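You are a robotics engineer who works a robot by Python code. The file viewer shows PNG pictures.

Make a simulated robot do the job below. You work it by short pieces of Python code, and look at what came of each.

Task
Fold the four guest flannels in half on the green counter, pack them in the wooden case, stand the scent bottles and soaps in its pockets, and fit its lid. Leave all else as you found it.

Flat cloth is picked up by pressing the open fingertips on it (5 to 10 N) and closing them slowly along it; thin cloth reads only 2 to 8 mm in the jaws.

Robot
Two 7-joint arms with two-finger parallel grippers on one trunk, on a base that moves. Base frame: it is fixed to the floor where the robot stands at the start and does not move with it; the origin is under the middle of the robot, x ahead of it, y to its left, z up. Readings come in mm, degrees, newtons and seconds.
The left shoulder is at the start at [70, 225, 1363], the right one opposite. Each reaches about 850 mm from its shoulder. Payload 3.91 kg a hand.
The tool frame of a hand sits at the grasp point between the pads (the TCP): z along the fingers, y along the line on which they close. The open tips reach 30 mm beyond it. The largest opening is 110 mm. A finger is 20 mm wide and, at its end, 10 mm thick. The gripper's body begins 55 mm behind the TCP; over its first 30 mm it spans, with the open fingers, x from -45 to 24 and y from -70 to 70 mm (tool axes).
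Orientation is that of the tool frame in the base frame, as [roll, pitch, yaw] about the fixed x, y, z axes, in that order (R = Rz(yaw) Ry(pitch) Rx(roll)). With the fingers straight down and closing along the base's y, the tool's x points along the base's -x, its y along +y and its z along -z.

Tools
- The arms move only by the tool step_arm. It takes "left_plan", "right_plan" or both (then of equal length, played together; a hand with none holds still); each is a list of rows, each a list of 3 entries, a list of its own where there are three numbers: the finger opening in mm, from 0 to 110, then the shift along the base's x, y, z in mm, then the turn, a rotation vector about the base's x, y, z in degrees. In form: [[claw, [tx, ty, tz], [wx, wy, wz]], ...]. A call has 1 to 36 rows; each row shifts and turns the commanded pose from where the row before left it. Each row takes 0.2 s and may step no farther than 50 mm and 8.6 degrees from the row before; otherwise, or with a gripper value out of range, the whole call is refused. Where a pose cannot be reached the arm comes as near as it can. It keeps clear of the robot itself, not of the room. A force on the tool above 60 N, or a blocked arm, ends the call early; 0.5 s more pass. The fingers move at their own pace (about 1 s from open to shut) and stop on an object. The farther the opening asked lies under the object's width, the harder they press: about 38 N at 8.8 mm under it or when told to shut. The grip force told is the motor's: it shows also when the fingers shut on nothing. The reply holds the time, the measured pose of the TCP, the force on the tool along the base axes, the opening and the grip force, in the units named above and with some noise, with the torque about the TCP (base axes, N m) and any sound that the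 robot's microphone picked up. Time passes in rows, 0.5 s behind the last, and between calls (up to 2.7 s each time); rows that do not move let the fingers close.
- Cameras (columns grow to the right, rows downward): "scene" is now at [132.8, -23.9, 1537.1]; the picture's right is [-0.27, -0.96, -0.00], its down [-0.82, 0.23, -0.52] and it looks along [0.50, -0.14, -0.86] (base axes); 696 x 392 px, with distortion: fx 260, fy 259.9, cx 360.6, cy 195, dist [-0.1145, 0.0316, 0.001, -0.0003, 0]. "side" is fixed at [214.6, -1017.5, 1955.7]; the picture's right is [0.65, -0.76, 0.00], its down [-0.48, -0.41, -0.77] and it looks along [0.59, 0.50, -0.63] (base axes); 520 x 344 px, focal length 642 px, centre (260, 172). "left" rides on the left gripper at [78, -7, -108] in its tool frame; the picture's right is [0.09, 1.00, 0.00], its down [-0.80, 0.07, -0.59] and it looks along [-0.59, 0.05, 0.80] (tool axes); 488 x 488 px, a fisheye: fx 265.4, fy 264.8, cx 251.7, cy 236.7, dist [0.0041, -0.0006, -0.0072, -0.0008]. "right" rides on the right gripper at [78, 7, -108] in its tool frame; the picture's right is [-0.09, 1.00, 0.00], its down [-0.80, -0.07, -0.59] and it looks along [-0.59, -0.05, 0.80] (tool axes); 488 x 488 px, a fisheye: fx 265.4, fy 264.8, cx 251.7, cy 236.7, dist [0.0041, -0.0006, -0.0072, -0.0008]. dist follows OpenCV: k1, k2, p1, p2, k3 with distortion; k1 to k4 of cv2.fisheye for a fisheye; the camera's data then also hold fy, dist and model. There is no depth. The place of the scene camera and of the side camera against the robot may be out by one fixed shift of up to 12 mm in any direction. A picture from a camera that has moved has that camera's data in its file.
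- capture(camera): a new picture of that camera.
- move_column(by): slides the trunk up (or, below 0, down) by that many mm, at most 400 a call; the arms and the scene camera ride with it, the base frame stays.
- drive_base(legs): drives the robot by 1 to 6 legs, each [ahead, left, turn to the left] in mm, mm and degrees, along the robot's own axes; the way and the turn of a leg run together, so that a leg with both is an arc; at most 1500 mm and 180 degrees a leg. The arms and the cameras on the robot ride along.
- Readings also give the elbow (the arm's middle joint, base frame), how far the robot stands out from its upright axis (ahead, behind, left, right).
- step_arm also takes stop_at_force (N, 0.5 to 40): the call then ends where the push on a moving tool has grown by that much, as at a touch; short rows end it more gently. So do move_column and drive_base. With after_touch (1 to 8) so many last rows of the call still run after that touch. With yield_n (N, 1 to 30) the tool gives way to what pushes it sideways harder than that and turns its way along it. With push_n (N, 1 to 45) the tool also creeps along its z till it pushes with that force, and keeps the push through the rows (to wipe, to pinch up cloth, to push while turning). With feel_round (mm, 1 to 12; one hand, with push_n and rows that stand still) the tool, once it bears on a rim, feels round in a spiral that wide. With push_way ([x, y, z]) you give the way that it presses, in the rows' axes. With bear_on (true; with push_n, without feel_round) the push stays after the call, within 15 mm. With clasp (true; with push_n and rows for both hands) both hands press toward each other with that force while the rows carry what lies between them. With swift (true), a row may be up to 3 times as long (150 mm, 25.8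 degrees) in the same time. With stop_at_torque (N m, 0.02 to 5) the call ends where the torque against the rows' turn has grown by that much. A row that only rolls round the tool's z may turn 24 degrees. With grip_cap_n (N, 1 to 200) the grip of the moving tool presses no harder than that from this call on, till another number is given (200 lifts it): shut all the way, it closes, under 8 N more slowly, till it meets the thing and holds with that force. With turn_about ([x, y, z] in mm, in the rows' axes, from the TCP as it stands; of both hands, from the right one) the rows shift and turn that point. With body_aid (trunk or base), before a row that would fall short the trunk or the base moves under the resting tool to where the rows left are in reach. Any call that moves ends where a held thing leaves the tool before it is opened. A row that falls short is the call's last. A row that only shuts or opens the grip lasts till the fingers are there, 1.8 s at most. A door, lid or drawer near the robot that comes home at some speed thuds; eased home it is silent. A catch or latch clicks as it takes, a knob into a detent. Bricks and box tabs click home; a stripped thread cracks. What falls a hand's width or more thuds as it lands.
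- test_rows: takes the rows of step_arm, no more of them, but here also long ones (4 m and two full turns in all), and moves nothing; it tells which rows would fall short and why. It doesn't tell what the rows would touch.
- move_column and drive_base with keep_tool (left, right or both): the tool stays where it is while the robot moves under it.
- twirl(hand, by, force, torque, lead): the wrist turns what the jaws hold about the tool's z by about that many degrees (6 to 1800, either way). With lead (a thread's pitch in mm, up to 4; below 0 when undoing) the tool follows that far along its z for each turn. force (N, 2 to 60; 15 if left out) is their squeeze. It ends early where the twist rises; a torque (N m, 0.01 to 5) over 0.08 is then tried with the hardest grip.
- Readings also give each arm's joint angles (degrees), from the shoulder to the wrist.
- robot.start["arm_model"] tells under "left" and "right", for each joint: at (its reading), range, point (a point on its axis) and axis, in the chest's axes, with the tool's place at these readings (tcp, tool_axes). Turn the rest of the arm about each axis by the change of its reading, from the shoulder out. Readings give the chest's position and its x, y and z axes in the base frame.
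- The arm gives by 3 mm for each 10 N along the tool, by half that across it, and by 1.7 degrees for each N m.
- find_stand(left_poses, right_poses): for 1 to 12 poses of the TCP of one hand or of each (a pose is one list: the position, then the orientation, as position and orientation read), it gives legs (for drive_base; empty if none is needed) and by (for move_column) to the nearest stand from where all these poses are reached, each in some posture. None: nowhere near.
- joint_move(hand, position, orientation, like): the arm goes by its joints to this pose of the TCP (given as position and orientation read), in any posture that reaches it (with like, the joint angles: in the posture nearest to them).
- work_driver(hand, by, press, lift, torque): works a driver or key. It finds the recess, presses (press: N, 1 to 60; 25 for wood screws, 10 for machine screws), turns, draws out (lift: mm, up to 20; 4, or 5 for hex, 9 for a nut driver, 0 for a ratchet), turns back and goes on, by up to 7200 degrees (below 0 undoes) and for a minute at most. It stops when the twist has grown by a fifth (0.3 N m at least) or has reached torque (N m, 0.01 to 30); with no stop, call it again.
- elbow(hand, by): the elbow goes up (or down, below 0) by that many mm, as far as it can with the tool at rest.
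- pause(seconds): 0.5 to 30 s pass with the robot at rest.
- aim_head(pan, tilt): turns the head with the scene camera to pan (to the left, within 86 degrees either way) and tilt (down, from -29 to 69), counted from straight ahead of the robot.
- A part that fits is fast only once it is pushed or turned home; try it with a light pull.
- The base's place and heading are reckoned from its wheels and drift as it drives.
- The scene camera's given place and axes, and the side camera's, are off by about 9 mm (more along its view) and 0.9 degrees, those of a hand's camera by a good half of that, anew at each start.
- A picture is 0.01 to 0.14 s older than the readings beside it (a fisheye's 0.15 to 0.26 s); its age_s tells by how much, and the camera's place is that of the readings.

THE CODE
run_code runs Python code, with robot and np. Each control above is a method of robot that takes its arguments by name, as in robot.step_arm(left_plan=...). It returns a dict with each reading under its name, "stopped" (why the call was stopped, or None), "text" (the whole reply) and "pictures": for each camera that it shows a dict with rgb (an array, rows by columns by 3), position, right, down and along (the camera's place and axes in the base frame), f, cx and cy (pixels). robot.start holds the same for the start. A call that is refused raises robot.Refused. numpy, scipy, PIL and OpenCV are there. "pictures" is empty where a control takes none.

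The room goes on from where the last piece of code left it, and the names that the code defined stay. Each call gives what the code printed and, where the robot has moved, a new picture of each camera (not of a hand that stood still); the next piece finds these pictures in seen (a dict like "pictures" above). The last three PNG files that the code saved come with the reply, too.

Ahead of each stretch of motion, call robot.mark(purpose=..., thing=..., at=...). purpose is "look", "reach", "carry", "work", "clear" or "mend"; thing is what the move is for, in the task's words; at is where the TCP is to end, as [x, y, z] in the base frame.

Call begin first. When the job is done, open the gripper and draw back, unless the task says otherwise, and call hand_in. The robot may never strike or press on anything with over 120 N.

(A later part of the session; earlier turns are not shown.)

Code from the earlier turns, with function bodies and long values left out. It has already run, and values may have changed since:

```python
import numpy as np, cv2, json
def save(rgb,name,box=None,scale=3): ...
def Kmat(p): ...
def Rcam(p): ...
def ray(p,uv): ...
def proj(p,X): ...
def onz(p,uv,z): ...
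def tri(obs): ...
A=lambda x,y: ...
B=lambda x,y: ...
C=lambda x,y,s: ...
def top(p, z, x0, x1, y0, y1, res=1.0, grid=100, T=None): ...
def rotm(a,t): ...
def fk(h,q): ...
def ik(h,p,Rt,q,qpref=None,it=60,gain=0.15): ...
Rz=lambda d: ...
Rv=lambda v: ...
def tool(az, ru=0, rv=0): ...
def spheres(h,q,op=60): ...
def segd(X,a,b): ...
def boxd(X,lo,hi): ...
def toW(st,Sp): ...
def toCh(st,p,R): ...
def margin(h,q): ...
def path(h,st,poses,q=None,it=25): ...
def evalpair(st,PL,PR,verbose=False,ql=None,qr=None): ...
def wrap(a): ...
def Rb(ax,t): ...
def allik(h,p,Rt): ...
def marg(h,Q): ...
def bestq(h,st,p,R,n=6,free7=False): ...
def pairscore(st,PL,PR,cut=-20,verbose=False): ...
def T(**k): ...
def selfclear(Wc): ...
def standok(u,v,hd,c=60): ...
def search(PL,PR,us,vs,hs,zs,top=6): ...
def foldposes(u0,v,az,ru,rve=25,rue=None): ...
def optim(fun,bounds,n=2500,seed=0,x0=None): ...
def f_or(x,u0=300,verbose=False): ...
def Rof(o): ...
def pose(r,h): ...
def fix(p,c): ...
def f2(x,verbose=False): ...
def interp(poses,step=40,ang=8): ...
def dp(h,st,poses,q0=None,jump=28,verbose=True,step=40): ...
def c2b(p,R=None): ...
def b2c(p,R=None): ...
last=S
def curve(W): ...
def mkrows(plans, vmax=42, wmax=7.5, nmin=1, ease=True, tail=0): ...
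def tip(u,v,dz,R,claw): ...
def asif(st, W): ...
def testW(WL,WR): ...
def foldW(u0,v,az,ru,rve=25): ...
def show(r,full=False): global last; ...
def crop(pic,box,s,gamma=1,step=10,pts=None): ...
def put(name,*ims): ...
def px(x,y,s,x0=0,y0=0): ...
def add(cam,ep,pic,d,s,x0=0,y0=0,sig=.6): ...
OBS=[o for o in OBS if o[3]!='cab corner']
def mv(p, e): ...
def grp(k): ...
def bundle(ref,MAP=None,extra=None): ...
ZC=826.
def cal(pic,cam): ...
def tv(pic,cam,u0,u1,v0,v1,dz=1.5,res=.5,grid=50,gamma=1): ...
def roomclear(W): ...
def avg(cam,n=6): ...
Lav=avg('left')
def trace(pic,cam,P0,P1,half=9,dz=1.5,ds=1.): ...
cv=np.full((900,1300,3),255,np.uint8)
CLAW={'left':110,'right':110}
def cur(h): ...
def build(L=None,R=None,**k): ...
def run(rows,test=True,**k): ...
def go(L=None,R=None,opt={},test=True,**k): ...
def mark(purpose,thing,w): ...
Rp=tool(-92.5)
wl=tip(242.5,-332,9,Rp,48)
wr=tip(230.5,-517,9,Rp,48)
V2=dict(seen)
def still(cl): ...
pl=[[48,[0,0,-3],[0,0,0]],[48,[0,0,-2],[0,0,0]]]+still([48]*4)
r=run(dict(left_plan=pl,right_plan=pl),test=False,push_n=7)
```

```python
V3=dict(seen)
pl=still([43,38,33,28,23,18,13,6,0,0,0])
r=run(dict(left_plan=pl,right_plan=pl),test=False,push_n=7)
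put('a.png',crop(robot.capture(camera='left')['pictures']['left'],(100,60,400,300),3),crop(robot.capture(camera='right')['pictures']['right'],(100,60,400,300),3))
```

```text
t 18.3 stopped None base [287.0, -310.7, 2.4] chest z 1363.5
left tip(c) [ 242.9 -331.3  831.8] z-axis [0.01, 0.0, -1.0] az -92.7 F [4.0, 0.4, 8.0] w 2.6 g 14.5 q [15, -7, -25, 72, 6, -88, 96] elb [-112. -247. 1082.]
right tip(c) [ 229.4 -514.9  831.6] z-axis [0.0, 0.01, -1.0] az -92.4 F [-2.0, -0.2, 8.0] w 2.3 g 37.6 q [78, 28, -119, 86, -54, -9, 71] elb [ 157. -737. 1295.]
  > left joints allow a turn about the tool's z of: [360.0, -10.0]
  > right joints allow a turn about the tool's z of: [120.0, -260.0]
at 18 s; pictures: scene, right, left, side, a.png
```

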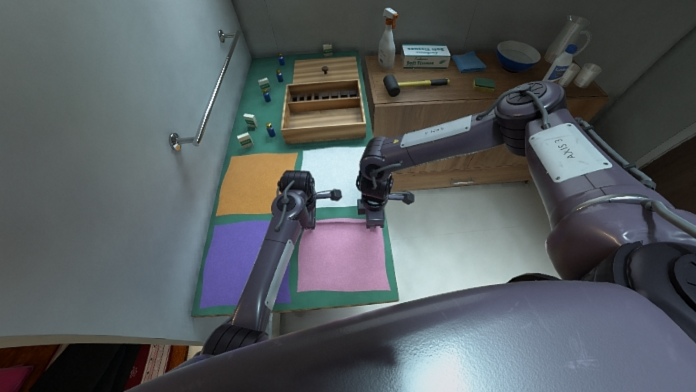

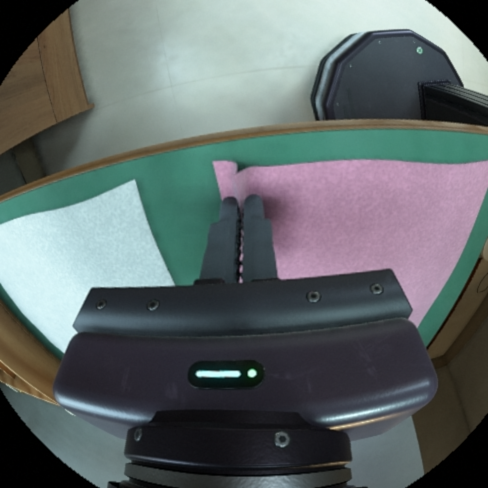

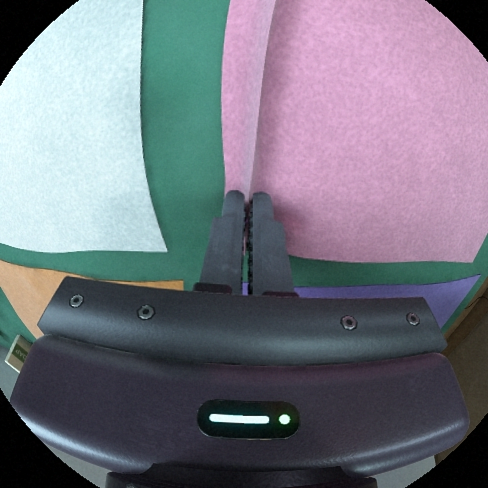

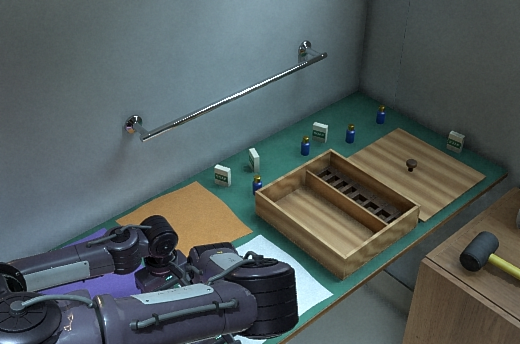

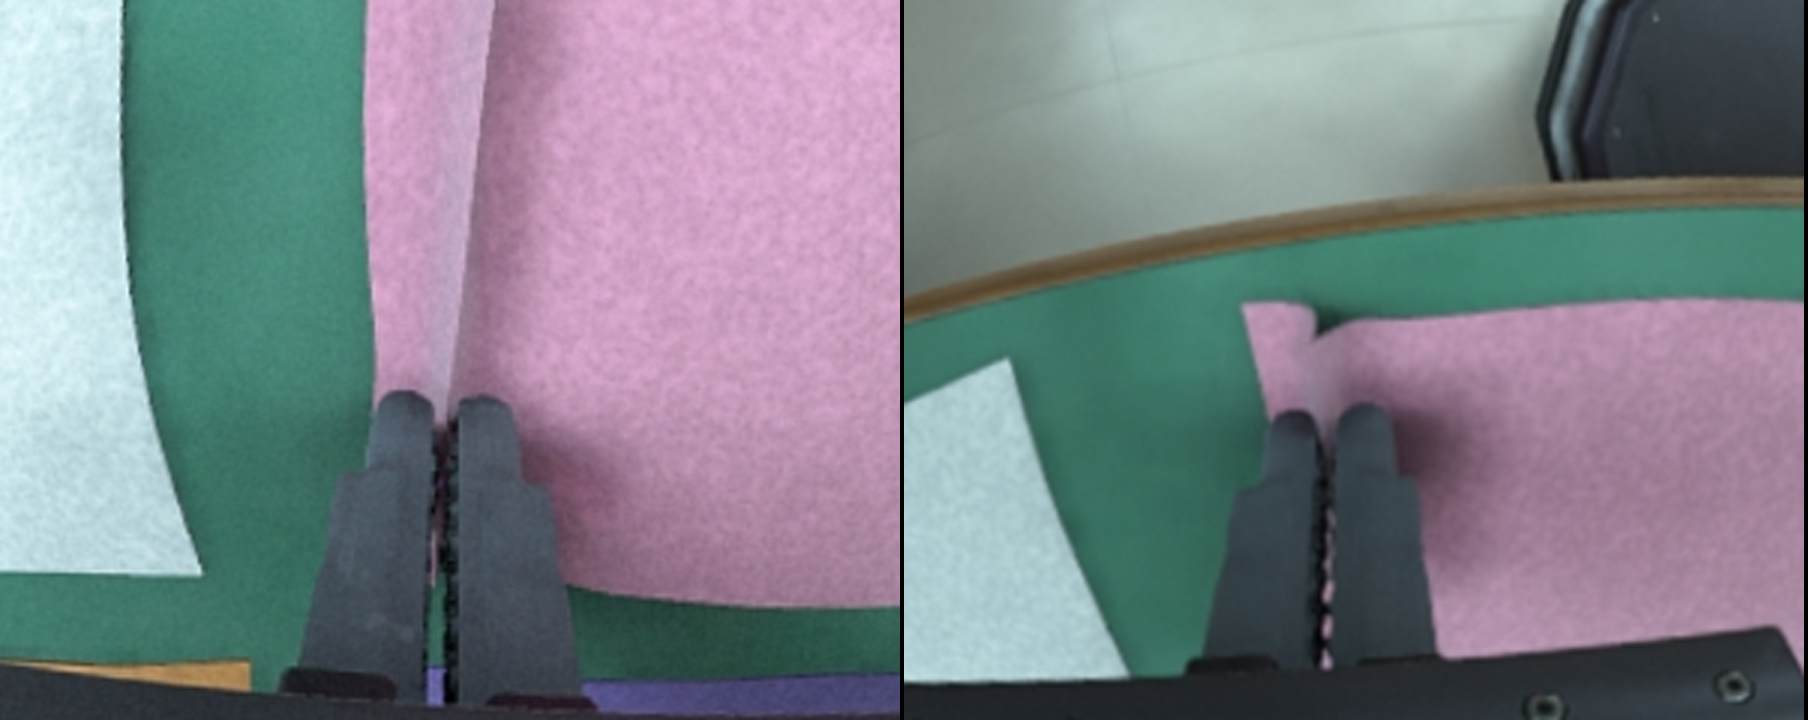

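```python
V4=dict(seen)
add('left',1,V2['left'],{'white NL':(169,252),'purple FR':(215,277)},1,sig=1)
OBS=OBS[:-2]
put('a.png',tv(V4['left'],'left',-10,330,-580,-240,dz=3.5,res=.5),tv(V4['right'],'right',-10,330,-580,-240,dz=3.5,res=.5))
put('b.png',tv(V4['scene'],'scene',-10,330,-580,0,dz=2,res=.5))
put('c.png',crop(V3['left'],(130,170,330,300),5),crop(V3['right'],(110,140,310,270),5))
```

```text
at 18 s; pictures: a.png, b.png
```

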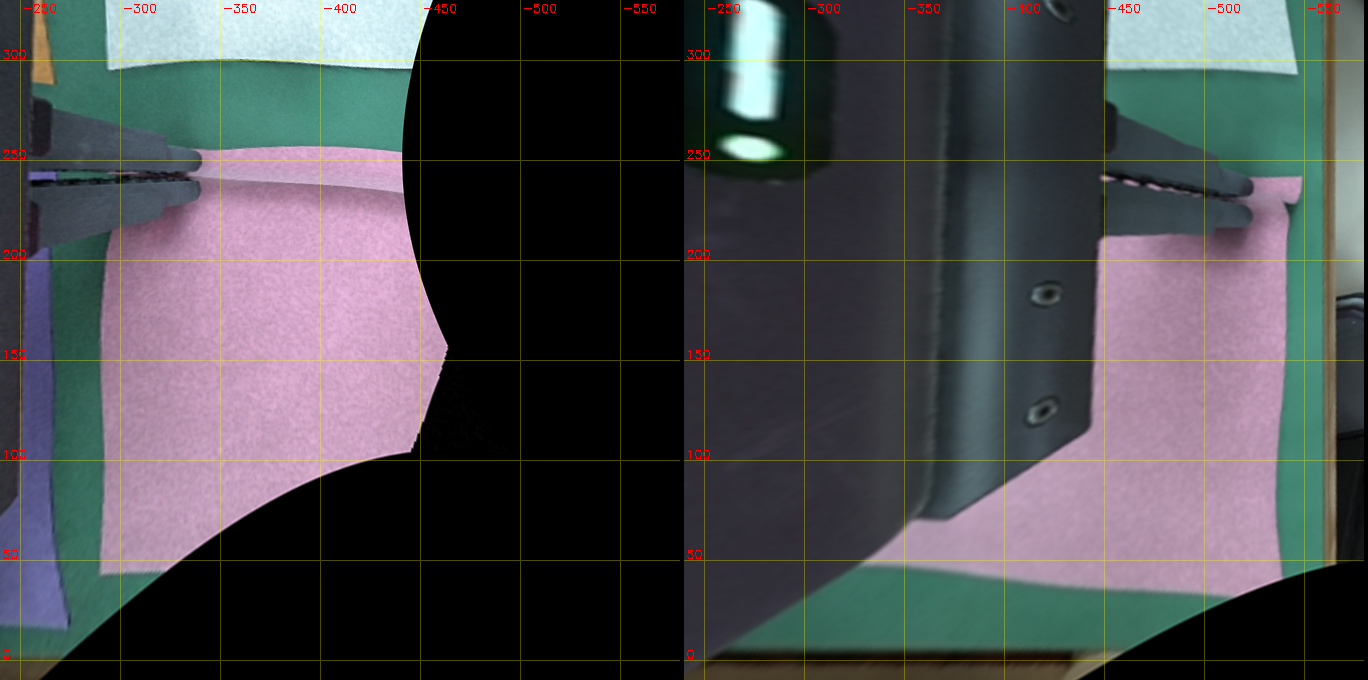

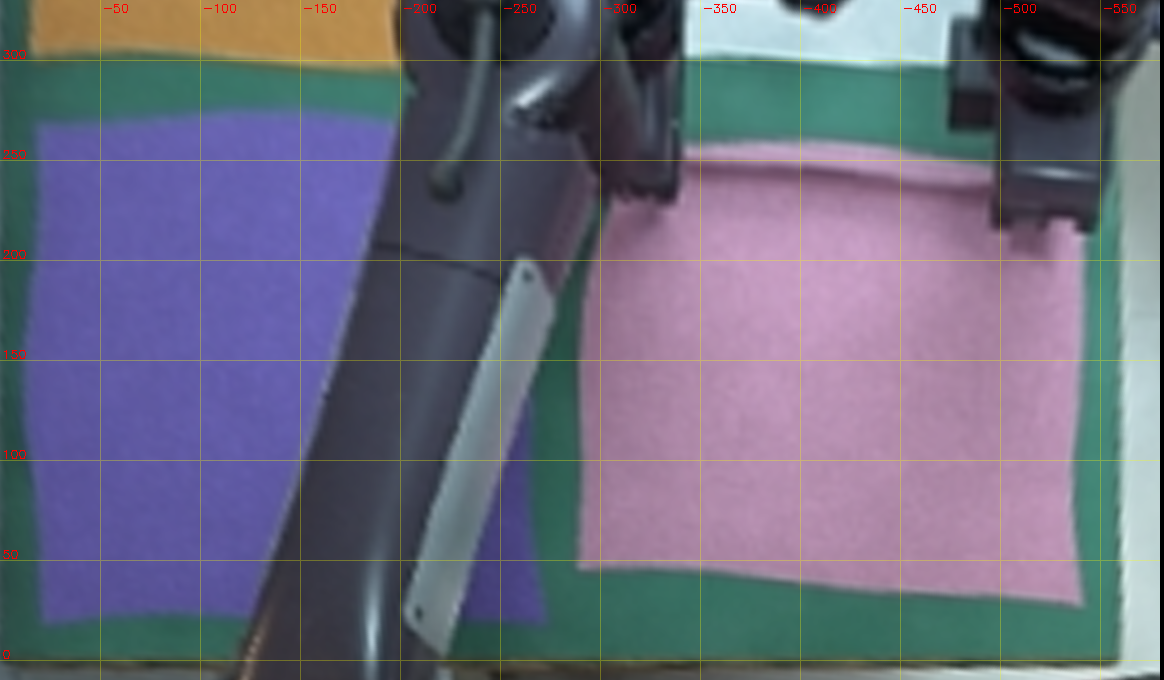

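```python
def arc(p0,p1,az,ru,rve=30,H=58,dz1=19,ru1=None):
    W=[];ru1=ru if ru1 is None else ru1
    for th in(25,55,90,125,155,180):
        f=(1-np.cos(np.radians(th)))/2;p=np.array(p0)+(np.array(p1)-np.array(p0))*f;g=th/180
        W.append(tip(p[0],p[1],5.7+(dz1-5.7)*g+H*np.sin(np.radians(th)),tool(az,ru+(ru1-ru)*g,rve*g),0))
    return W
WL=arc((242.5,-331.3),(99,-325.7),-92.5,0);WR=arc((230,-515),(86,-509.4),-92.5,0)
mark('work','pink flannel',WL[-1])
r=go(WL,WR,vmax=20,tail=1)
```

```text
rows 14
t 21.3 stopped None base [287.0, -310.7, 2.4] chest z 1362.2
left tip(c) [  97.2 -324.1  842.8] z-axis [0.49, -0.01, -0.87] az -91.9 F [1.1, -0.6, 2.5] w 2.6 g 14.3 q [-9, 31, -56, 113, 28, -59, 112] elb [-271.  -90. 1098.]
right tip(c) [  85.2 -508.9  841.9] z-axis [0.5, -0.0, -0.87] az -92.4 F [1.0, 3.4, 0.2] w 2.3 g 38.6 q [66, 18, -128, 113, -69, -67, 116] elb [ 144. -691. 1234.]
  > left joints allow a turn about the tool's z of: [360.0, -110.0]
  > right joints allow a turn about the tool's z of: [270.0, -310.0]
at 21 s; pictures: scene, right, left, side
```

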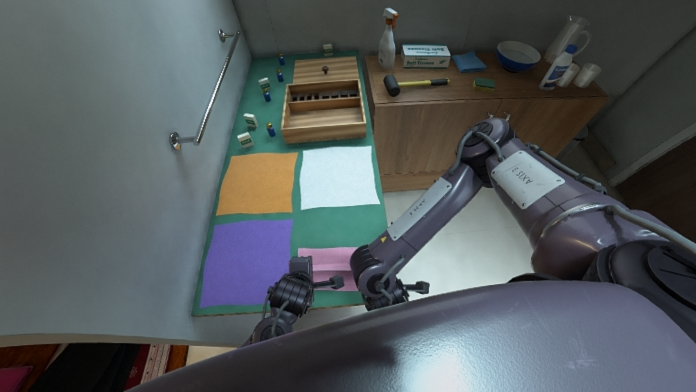

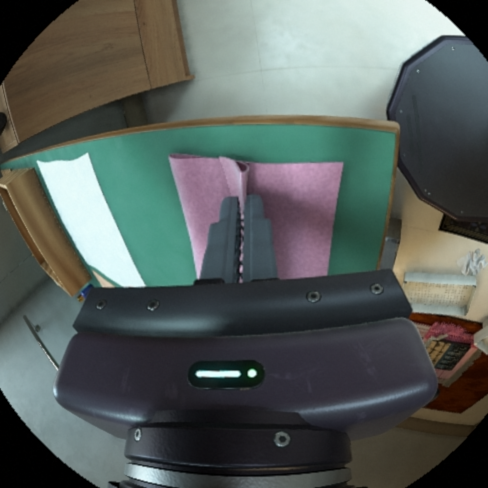

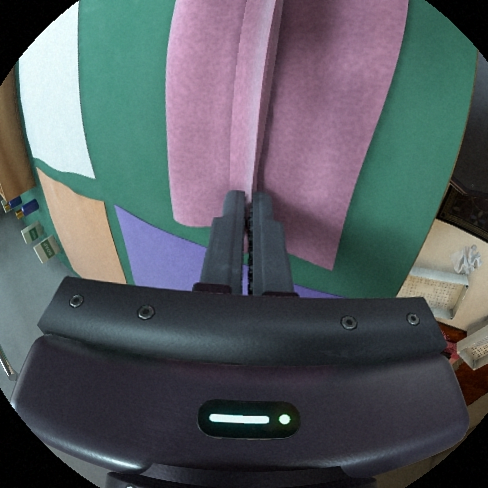

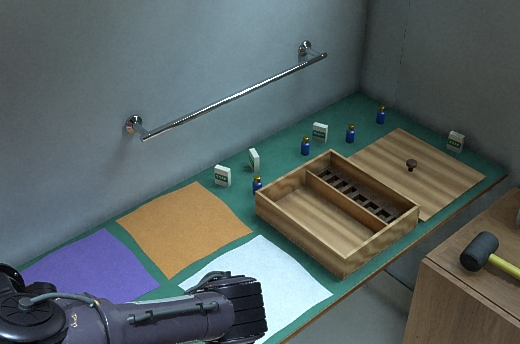

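```python
V5=dict(seen)
put('a.png',tv(V5['left'],'left',-10,230,-580,-240,dz=3.5,res=.5),tv(V5['right'],'right',-10,230,-580,-240,dz=3.5,res=.5))
put('b.png',crop(V5['left'],(140,60,400,300),3),crop(V5['right'],(140,100,380,300),4))
```

```text
at 21 s; pictures: a.png, b.png
```

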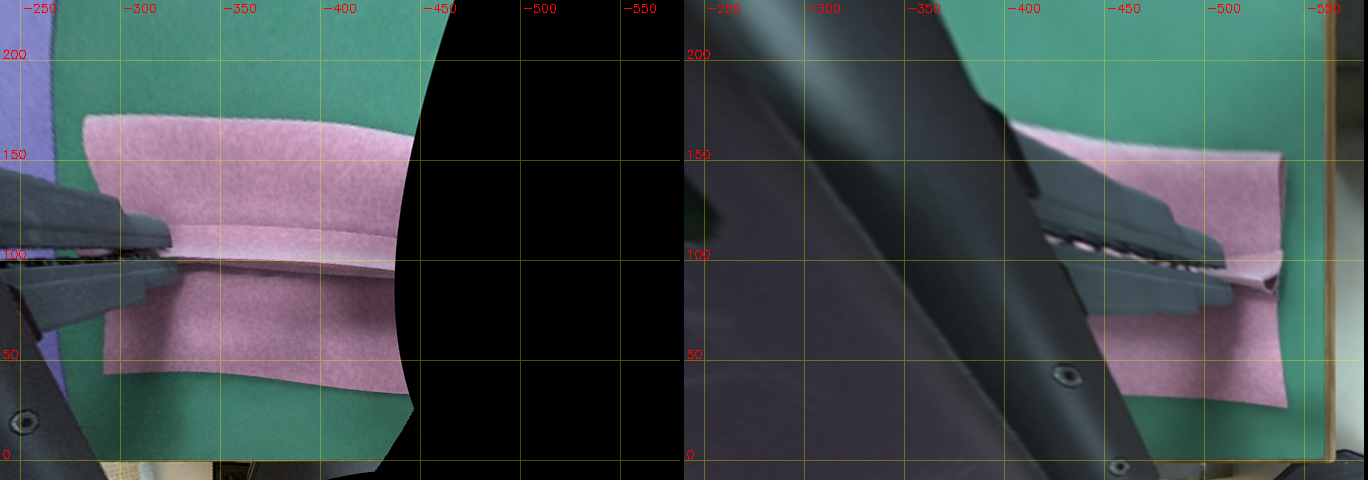

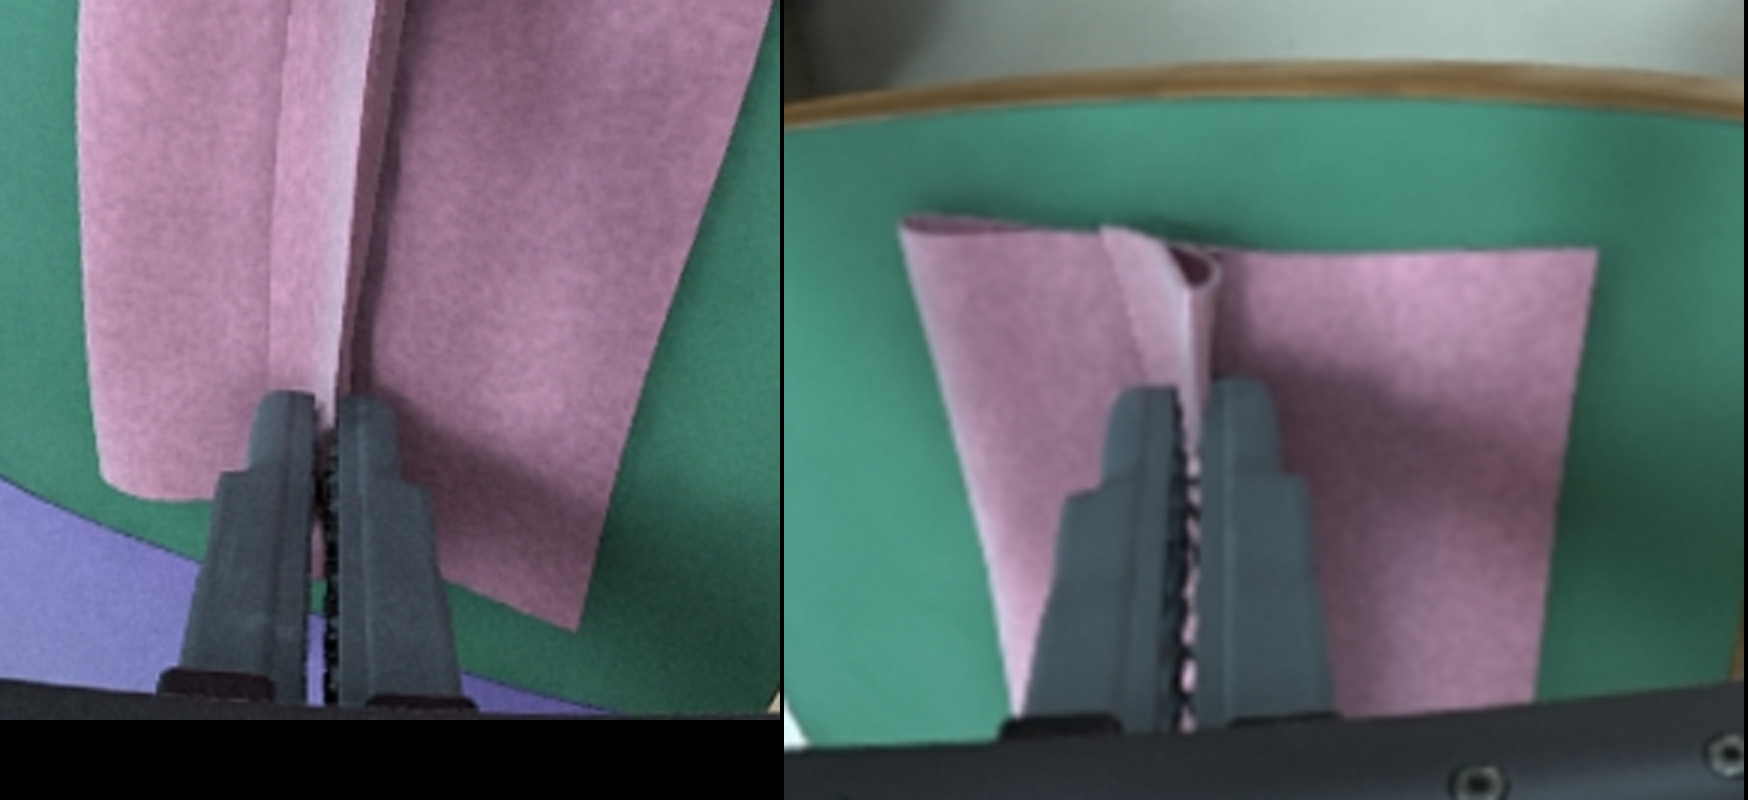

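```python
def rel(h,d,claw,R=None):
    p,R0_,c=cur(h);return (p+np.array(d,float),R0_ if R is None else R,claw)
WL=[rel('left',[-2,0,3],22),rel('left',[-10,0,14],34),rel('left',[-24,1,42],48)]
WR=[rel('right',[-2,0,3],22),rel('right',[-10,0,14],34),rel('right',[-24,1,42],48)]
mark('clear','pink flannel',WL[-1])
rows=build(WL,WR,vmax=10)
for k in rows:rows[k]=still([20])+[[max(20,r_[0])]+r_[1:] for r_ in rows[k]]+still([48])
r=run(rows)
```

```text
t 25.5 stopped None base [287.0, -310.7, 2.4] chest z 1361.3
left tip(c) [  73.1 -325.3  883.1] z-axis [0.49, -0.01, -0.87] az -92.0 F [1.1, 1.9, -1.9] w 48.6 g 0.0 q [-7, 36, -64, 122, 41, -65, 106] elb [-265.  -67. 1108.]
right tip(c) [  61.3 -510.1  882.9] z-axis [0.5, -0.0, -0.87] az -92.2 F [-0.1, 0.0, -1.3] w 49.1 g 0.0 q [77, -1, -138, 121, -84, -55, 152] elb [ 154. -590. 1282.]
  > left joints allow a turn about the tool's z of: [360.0, -120.0]
  > right joints allow a turn about the tool's z of: [20.0, -330.0]
at 26 s; pictures: scene, right, left, side
```

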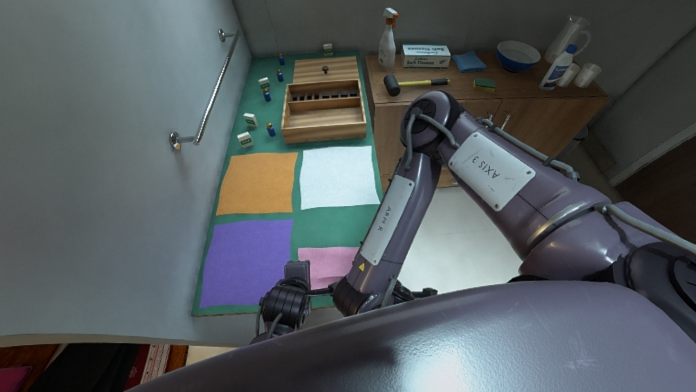

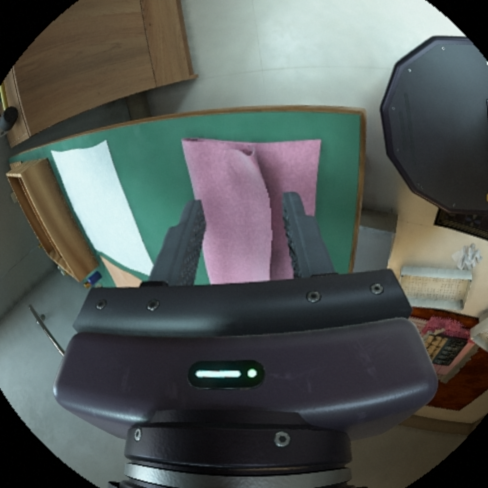

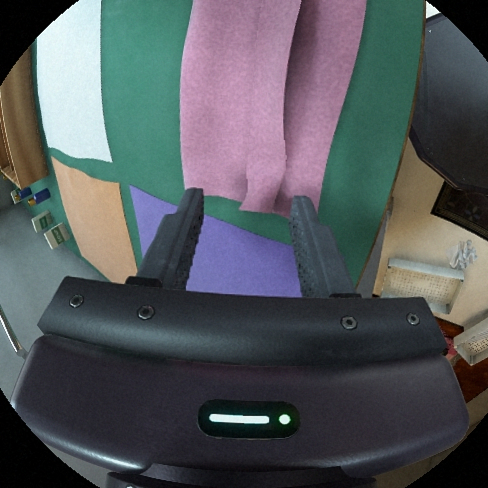

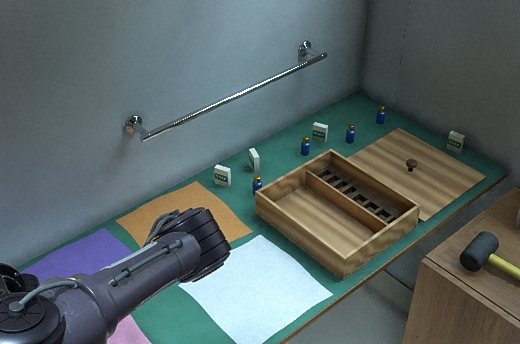

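```python
V6={'left':avg('left',3),'right':avg('right',3)}
put('a.png',tv(V6['left'],'left',-10,230,-580,-240,dz=6,res=.5),tv(V6['right'],'right',-10,230,-580,-240,dz=6,res=.5))
put('b.png',crop(V6['left'],(160,0,380,240),4),crop(V6['right'],(160,110,350,300),5))
```

```text
at 26 s; pictures: a.png, b.png
```

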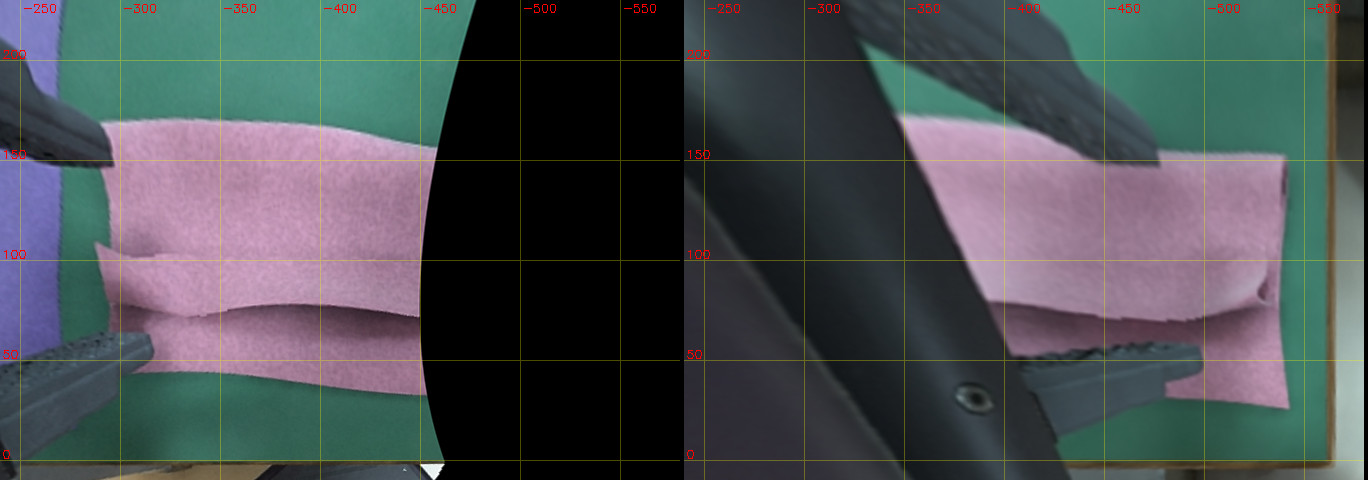

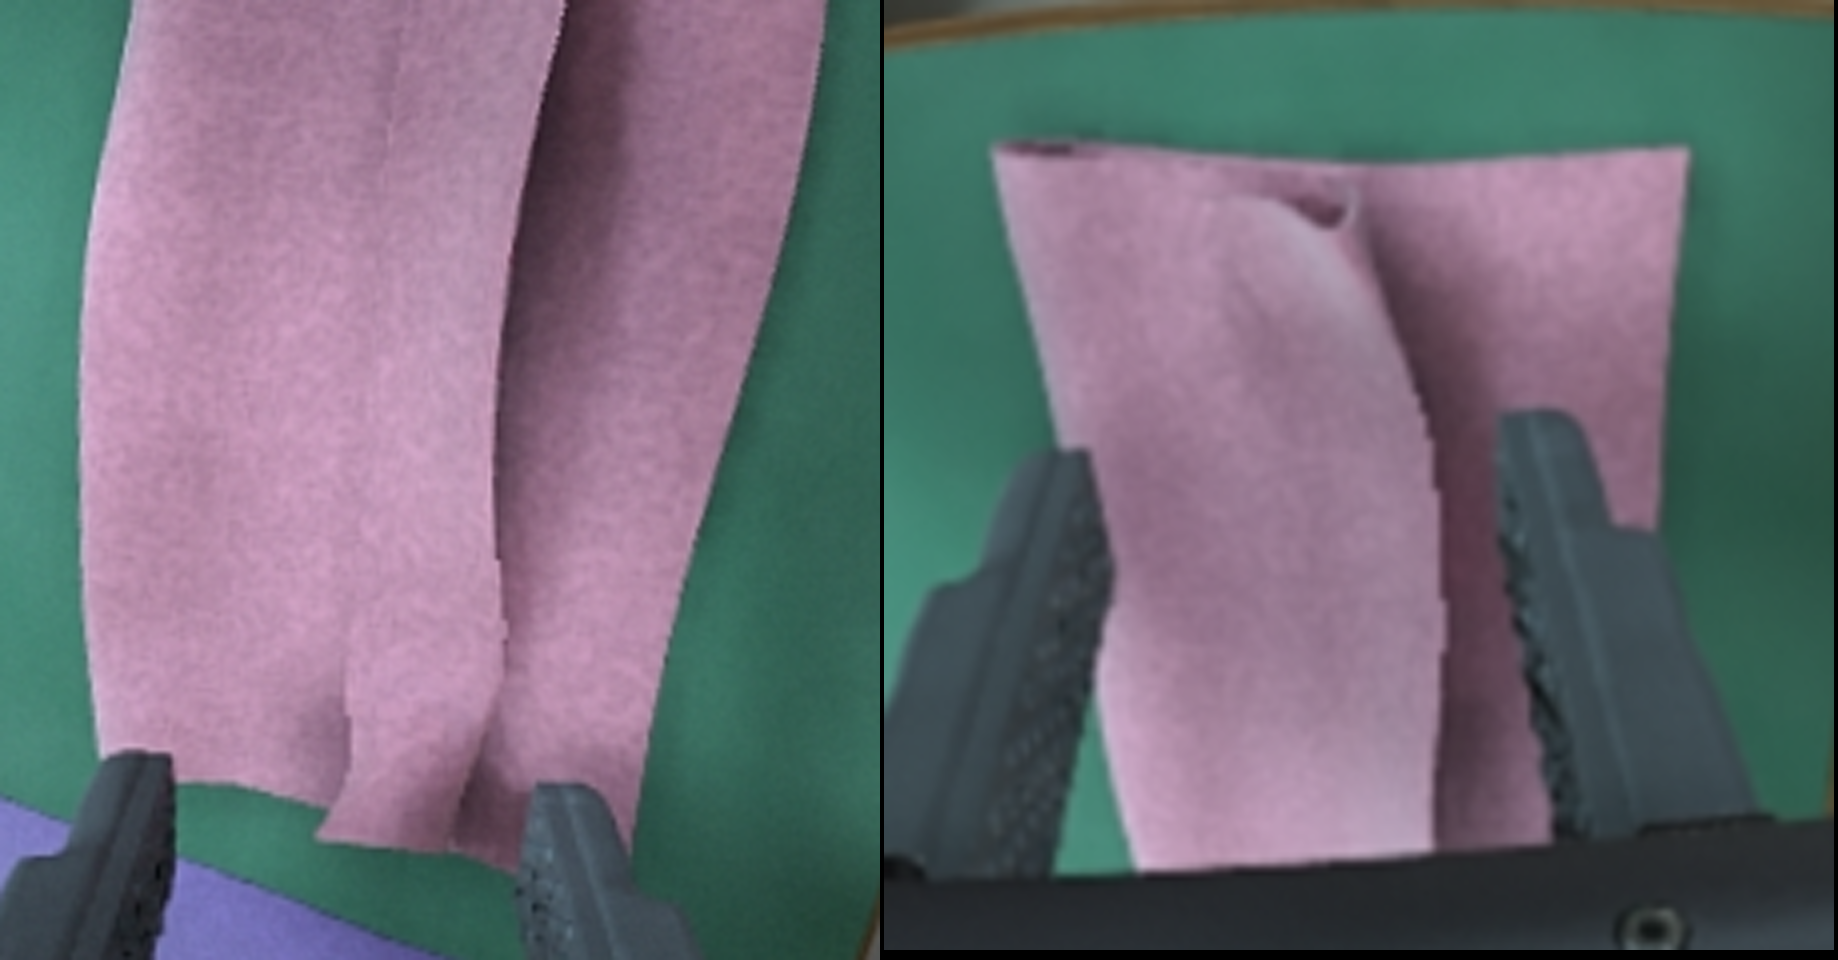

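```python
Rp=tool(-92.5)
WL=[tip(74,-329,34,tool(-92.5,0,8),48),tip(73,-330,10.5,Rp,48)]
WR=[tip(67,-508,34,tool(-92.5,0,8),48),tip(68,-507,10.5,Rp,48)]
mark('mend','pink flannel',WL[-1])
r=go(WL,WR,vmax=12,tail=2)
```

```text
rows 8
t 28.2 stopped None base [287.0, -310.7, 2.4] chest z 1362.3
left tip(c) [  73.1 -328.9  836. ] z-axis [-0.0, 0.0, -1.0] az -92.9 F [1.8, 0.5, 0.0] w 48.6 g 0.1 q [-11, 9, -36, 106, 18, -92, 95] elb [-260. -194. 1067.]
right tip(c) [  68.6 -507.6  837.1] z-axis [-0.0, 0.0, -1.0] az -92.5 F [-0.1, 0.2, -0.4] w 49.1 g 0.0 q [78, 27, -127, 112, -52, -26, 93] elb [ 158. -732. 1292.]
  > left joints allow a turn about the tool's z of: [340.0, -120.0]
  > right joints allow a turn about the tool's z of: [90.0, -270.0]
at 28 s; pictures: scene, right, left, side
```

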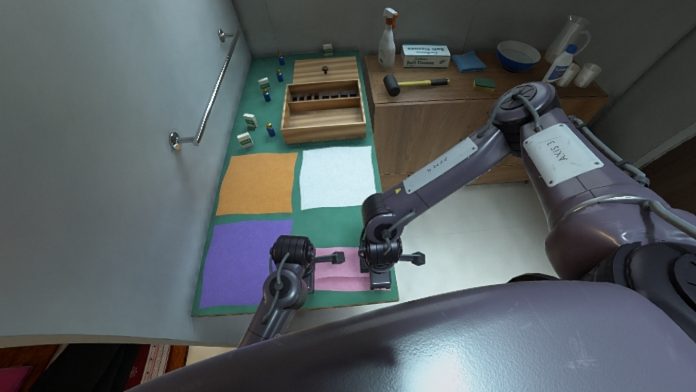

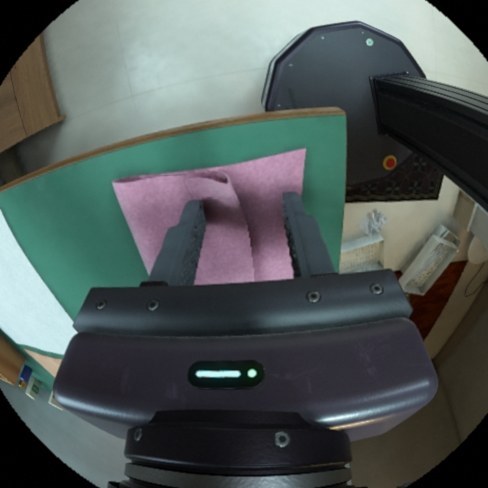

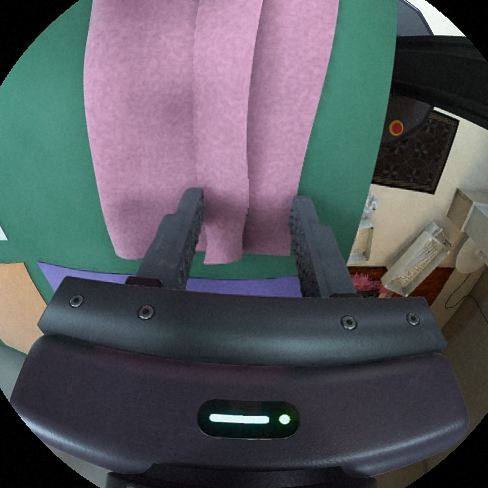

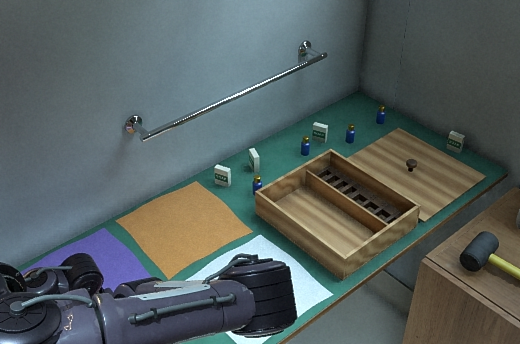

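```python
V7=dict(seen)
WL=[tip(43,-328,9.3,Rp,48)];WR=[tip(38,-506.5,9.3,Rp,48)]
r=go(WL,WR,vmax=8,tail=1)
put('a.png',crop(V7['left'],(80,60,360,300),3),crop(robot.capture(camera='left')['pictures']['left'],(80,60,360,300),3))
put('b.png',crop(V7['right'],(80,120,360,300),3),crop(robot.capture(camera='right')['pictures']['right'],(80,120,360,300),3))
```

```text
rows 6
t 30.3 stopped None base [287.0, -310.7, 2.4] chest z 1362.3
left tip(c) [  43.6 -327.9  835.7] z-axis [-0.0, 0.0, -1.0] az -92.4 F [1.3, 0.3, -0.1] w 48.6 g 0.0 q [-15, 13, -38, 110, 19, -91, 97] elb [-283. -181. 1073.]
right tip(c) [  37.9 -505.6  834.8] z-axis [-0.0, 0.0, -1.0] az -92.5 F [-0.7, -0.6, 0.0] w 49.1 g 0.1 q [75, 26, -127, 114, -53, -30, 97] elb [ 155. -726. 1279.]
  > left joints allow a turn about the tool's z of: [340.0, -120.0]
  > right joints allow a turn about the tool's z of: [90.0, -280.0]
at 30 s; pictures: scene, right, left, side, a.png, b.png
```

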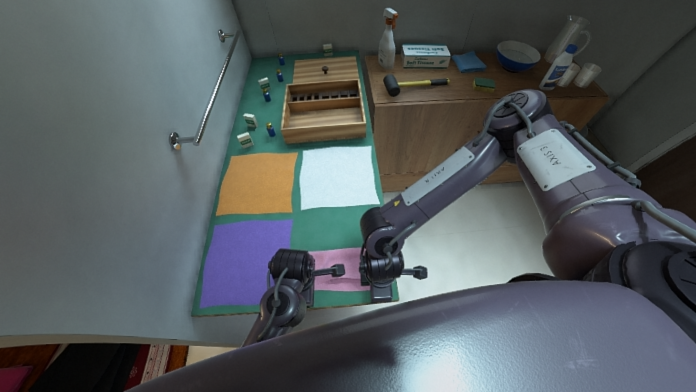

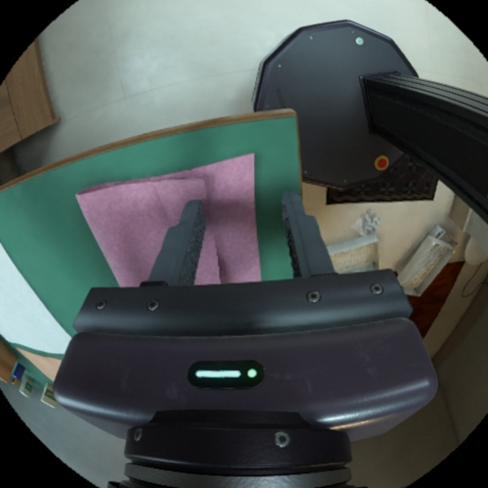

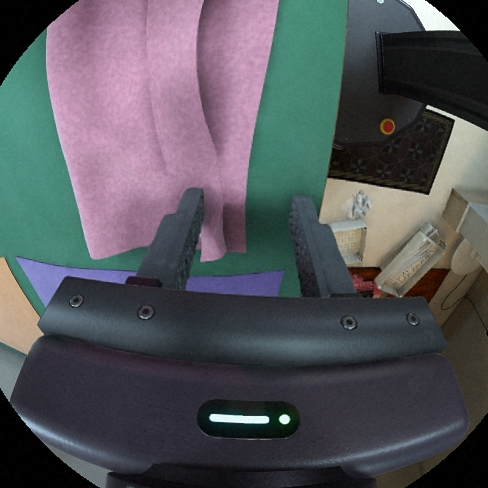

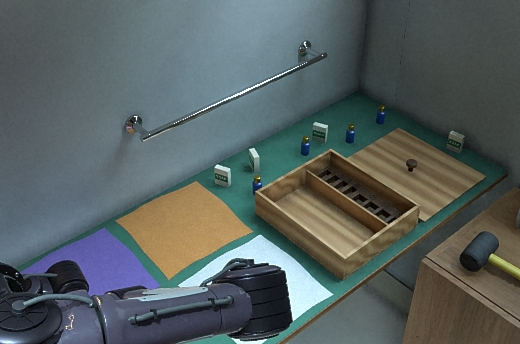

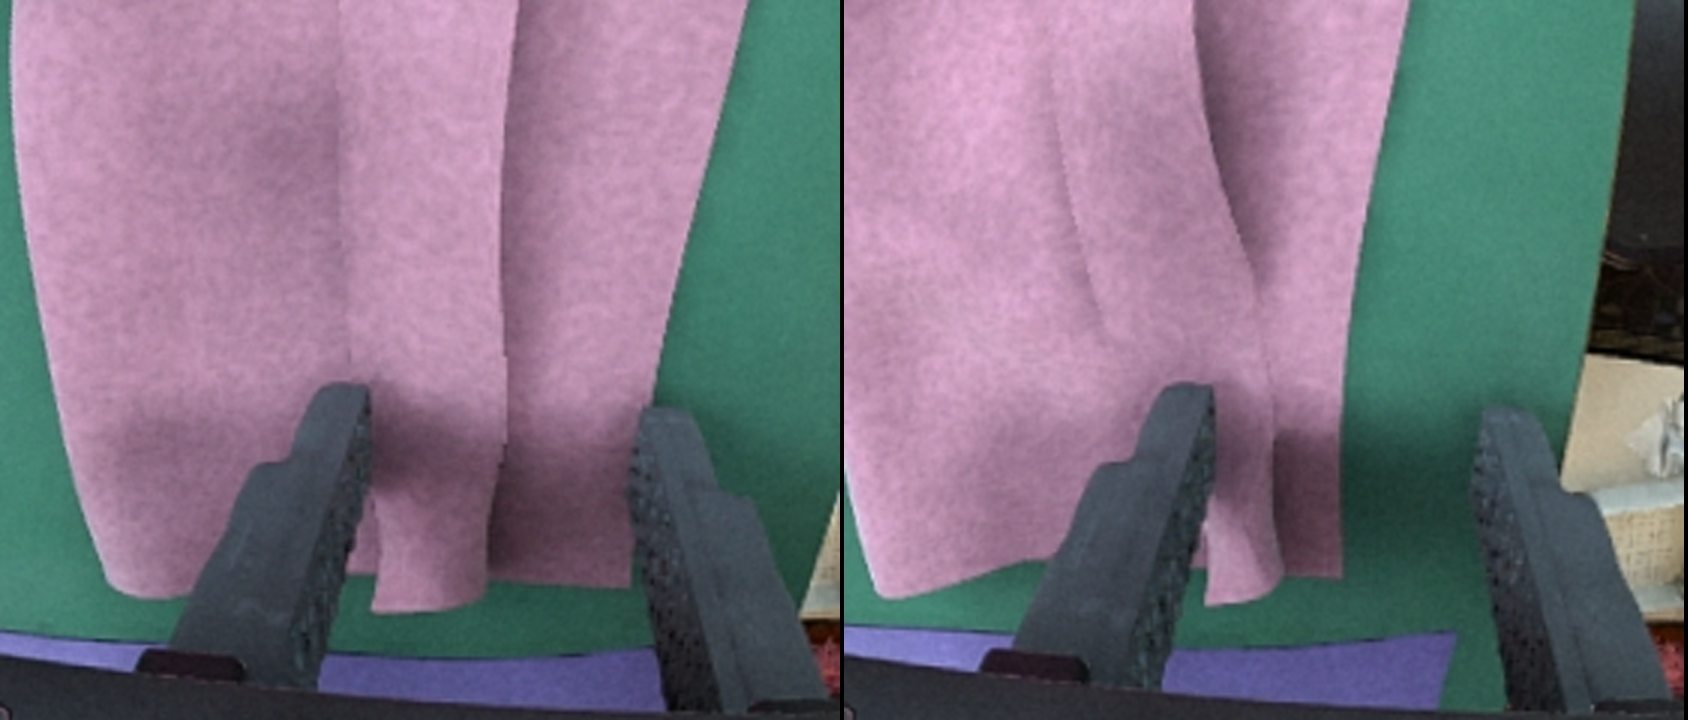

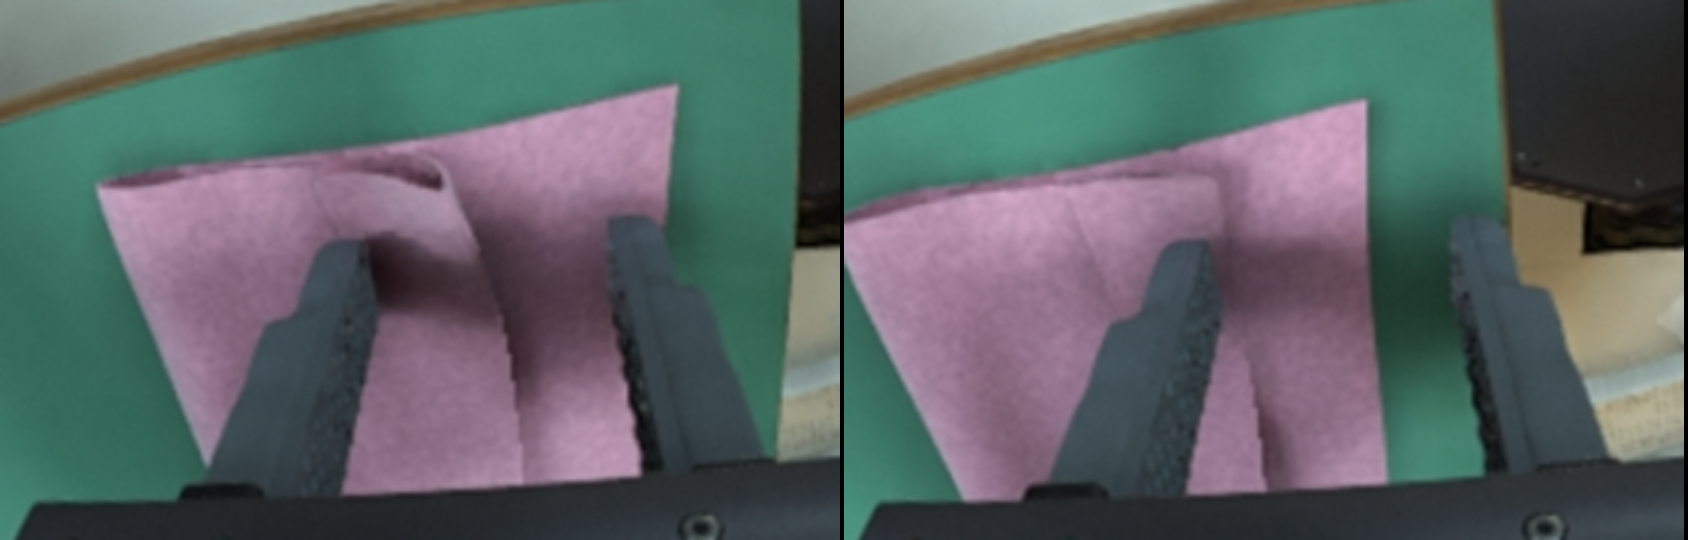

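```python
V8={'left':avg('left',4),'right':avg('right',4)}
def enh(im):
    g=im.astype(np.float32);b=cv2.GaussianBlur(g,(0,0),25);return np.clip(b+(cv2.GaussianBlur(g,(0,0),1.5)-b)*2.5,0,255).astype(np.uint8)
put('a.png',enh(tv(V8['left'],'left',0,190,-460,-270,dz=7,res=.25,grid=20)),enh(tv(V8['right'],'right',0,190,-560,-400,dz=7,res=.25,grid=20)))
```

```text
at 30 s; pictures: a.png
```

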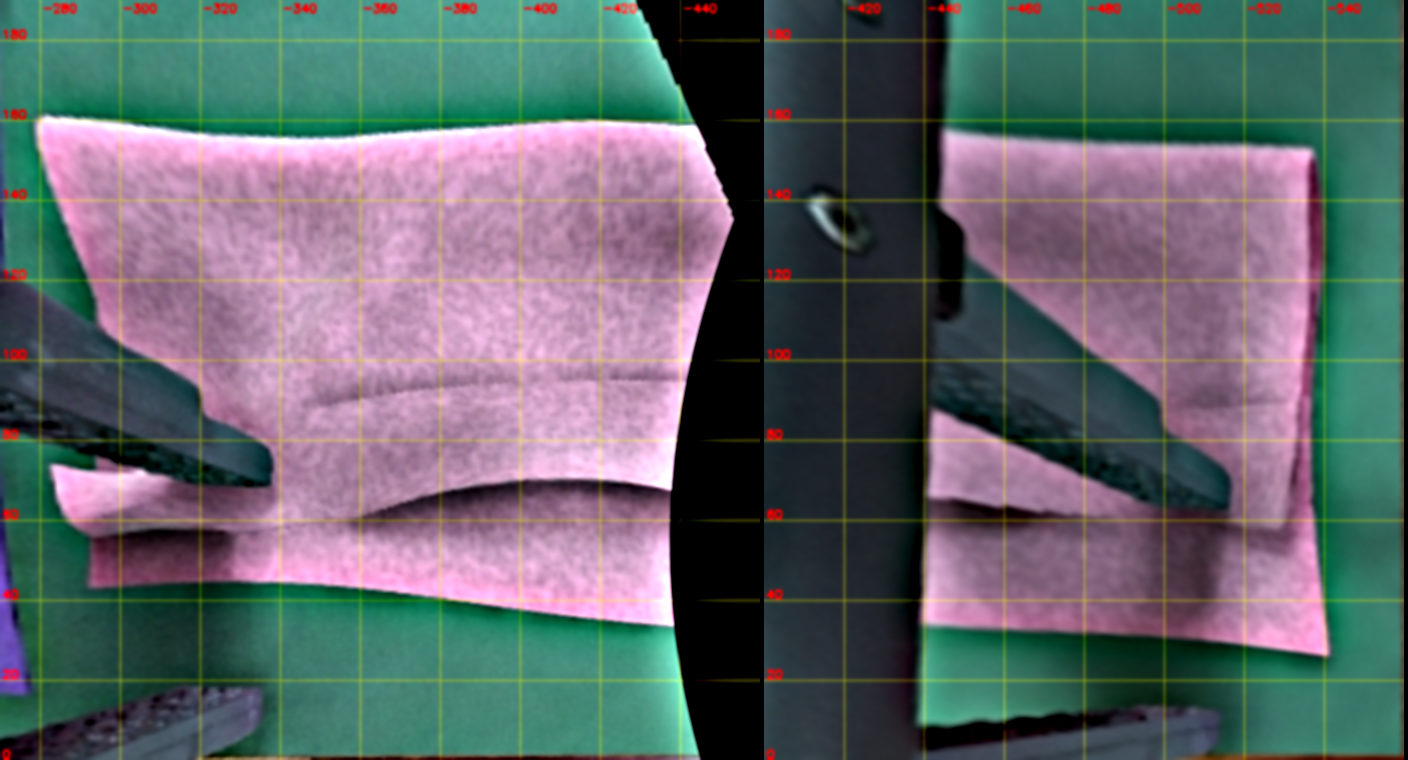

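```python
Rq=tool(-91.5,0,-3)
WL=[tip(50,-328,30,Rp,44),tip(125,-324,36,Rq,28),tip(148,-322,22,Rq,28),tip(148,-322,10,Rq,28)]
WR=[tip(45,-506,30,Rp,44),tip(122,-505,36,Rq,28),tip(144.5,-505,22,Rq,28),tip(144.5,-505,10,Rq,28)]
mark('mend','pink flannel',WL[-1])
r=go(WL,WR,vmax=20,tail=1)
```

```text
rows 10
t 32.5 stopped None base [287.0, -310.7, 2.4] chest z 1362.4
left tip(c) [ 147.3 -322.7  836. ] z-axis [-0.05, -0.0, -1.0] az -91.4 F [0.9, 2.1, -0.1] w 28.6 g 0.0 q [1, 0, -30, 92, 17, -95, 91] elb [-190. -227. 1063.]
right tip(c) [ 144.3 -505.9  836.3] z-axis [-0.06, -0.0, -1.0] az -91.6 F [-0.5, -1.0, -1.1] w 28.1 g 0.0 q [80, 28, -125, 100, -52, -12, 82] elb [ 161. -733. 1305.]
  > left joints allow a turn about the tool's z of: [110.0, -130.0]
  > right joints allow a turn about the tool's z of: [100.0, -260.0]
at 33 s; pictures: scene, right, left, side
```

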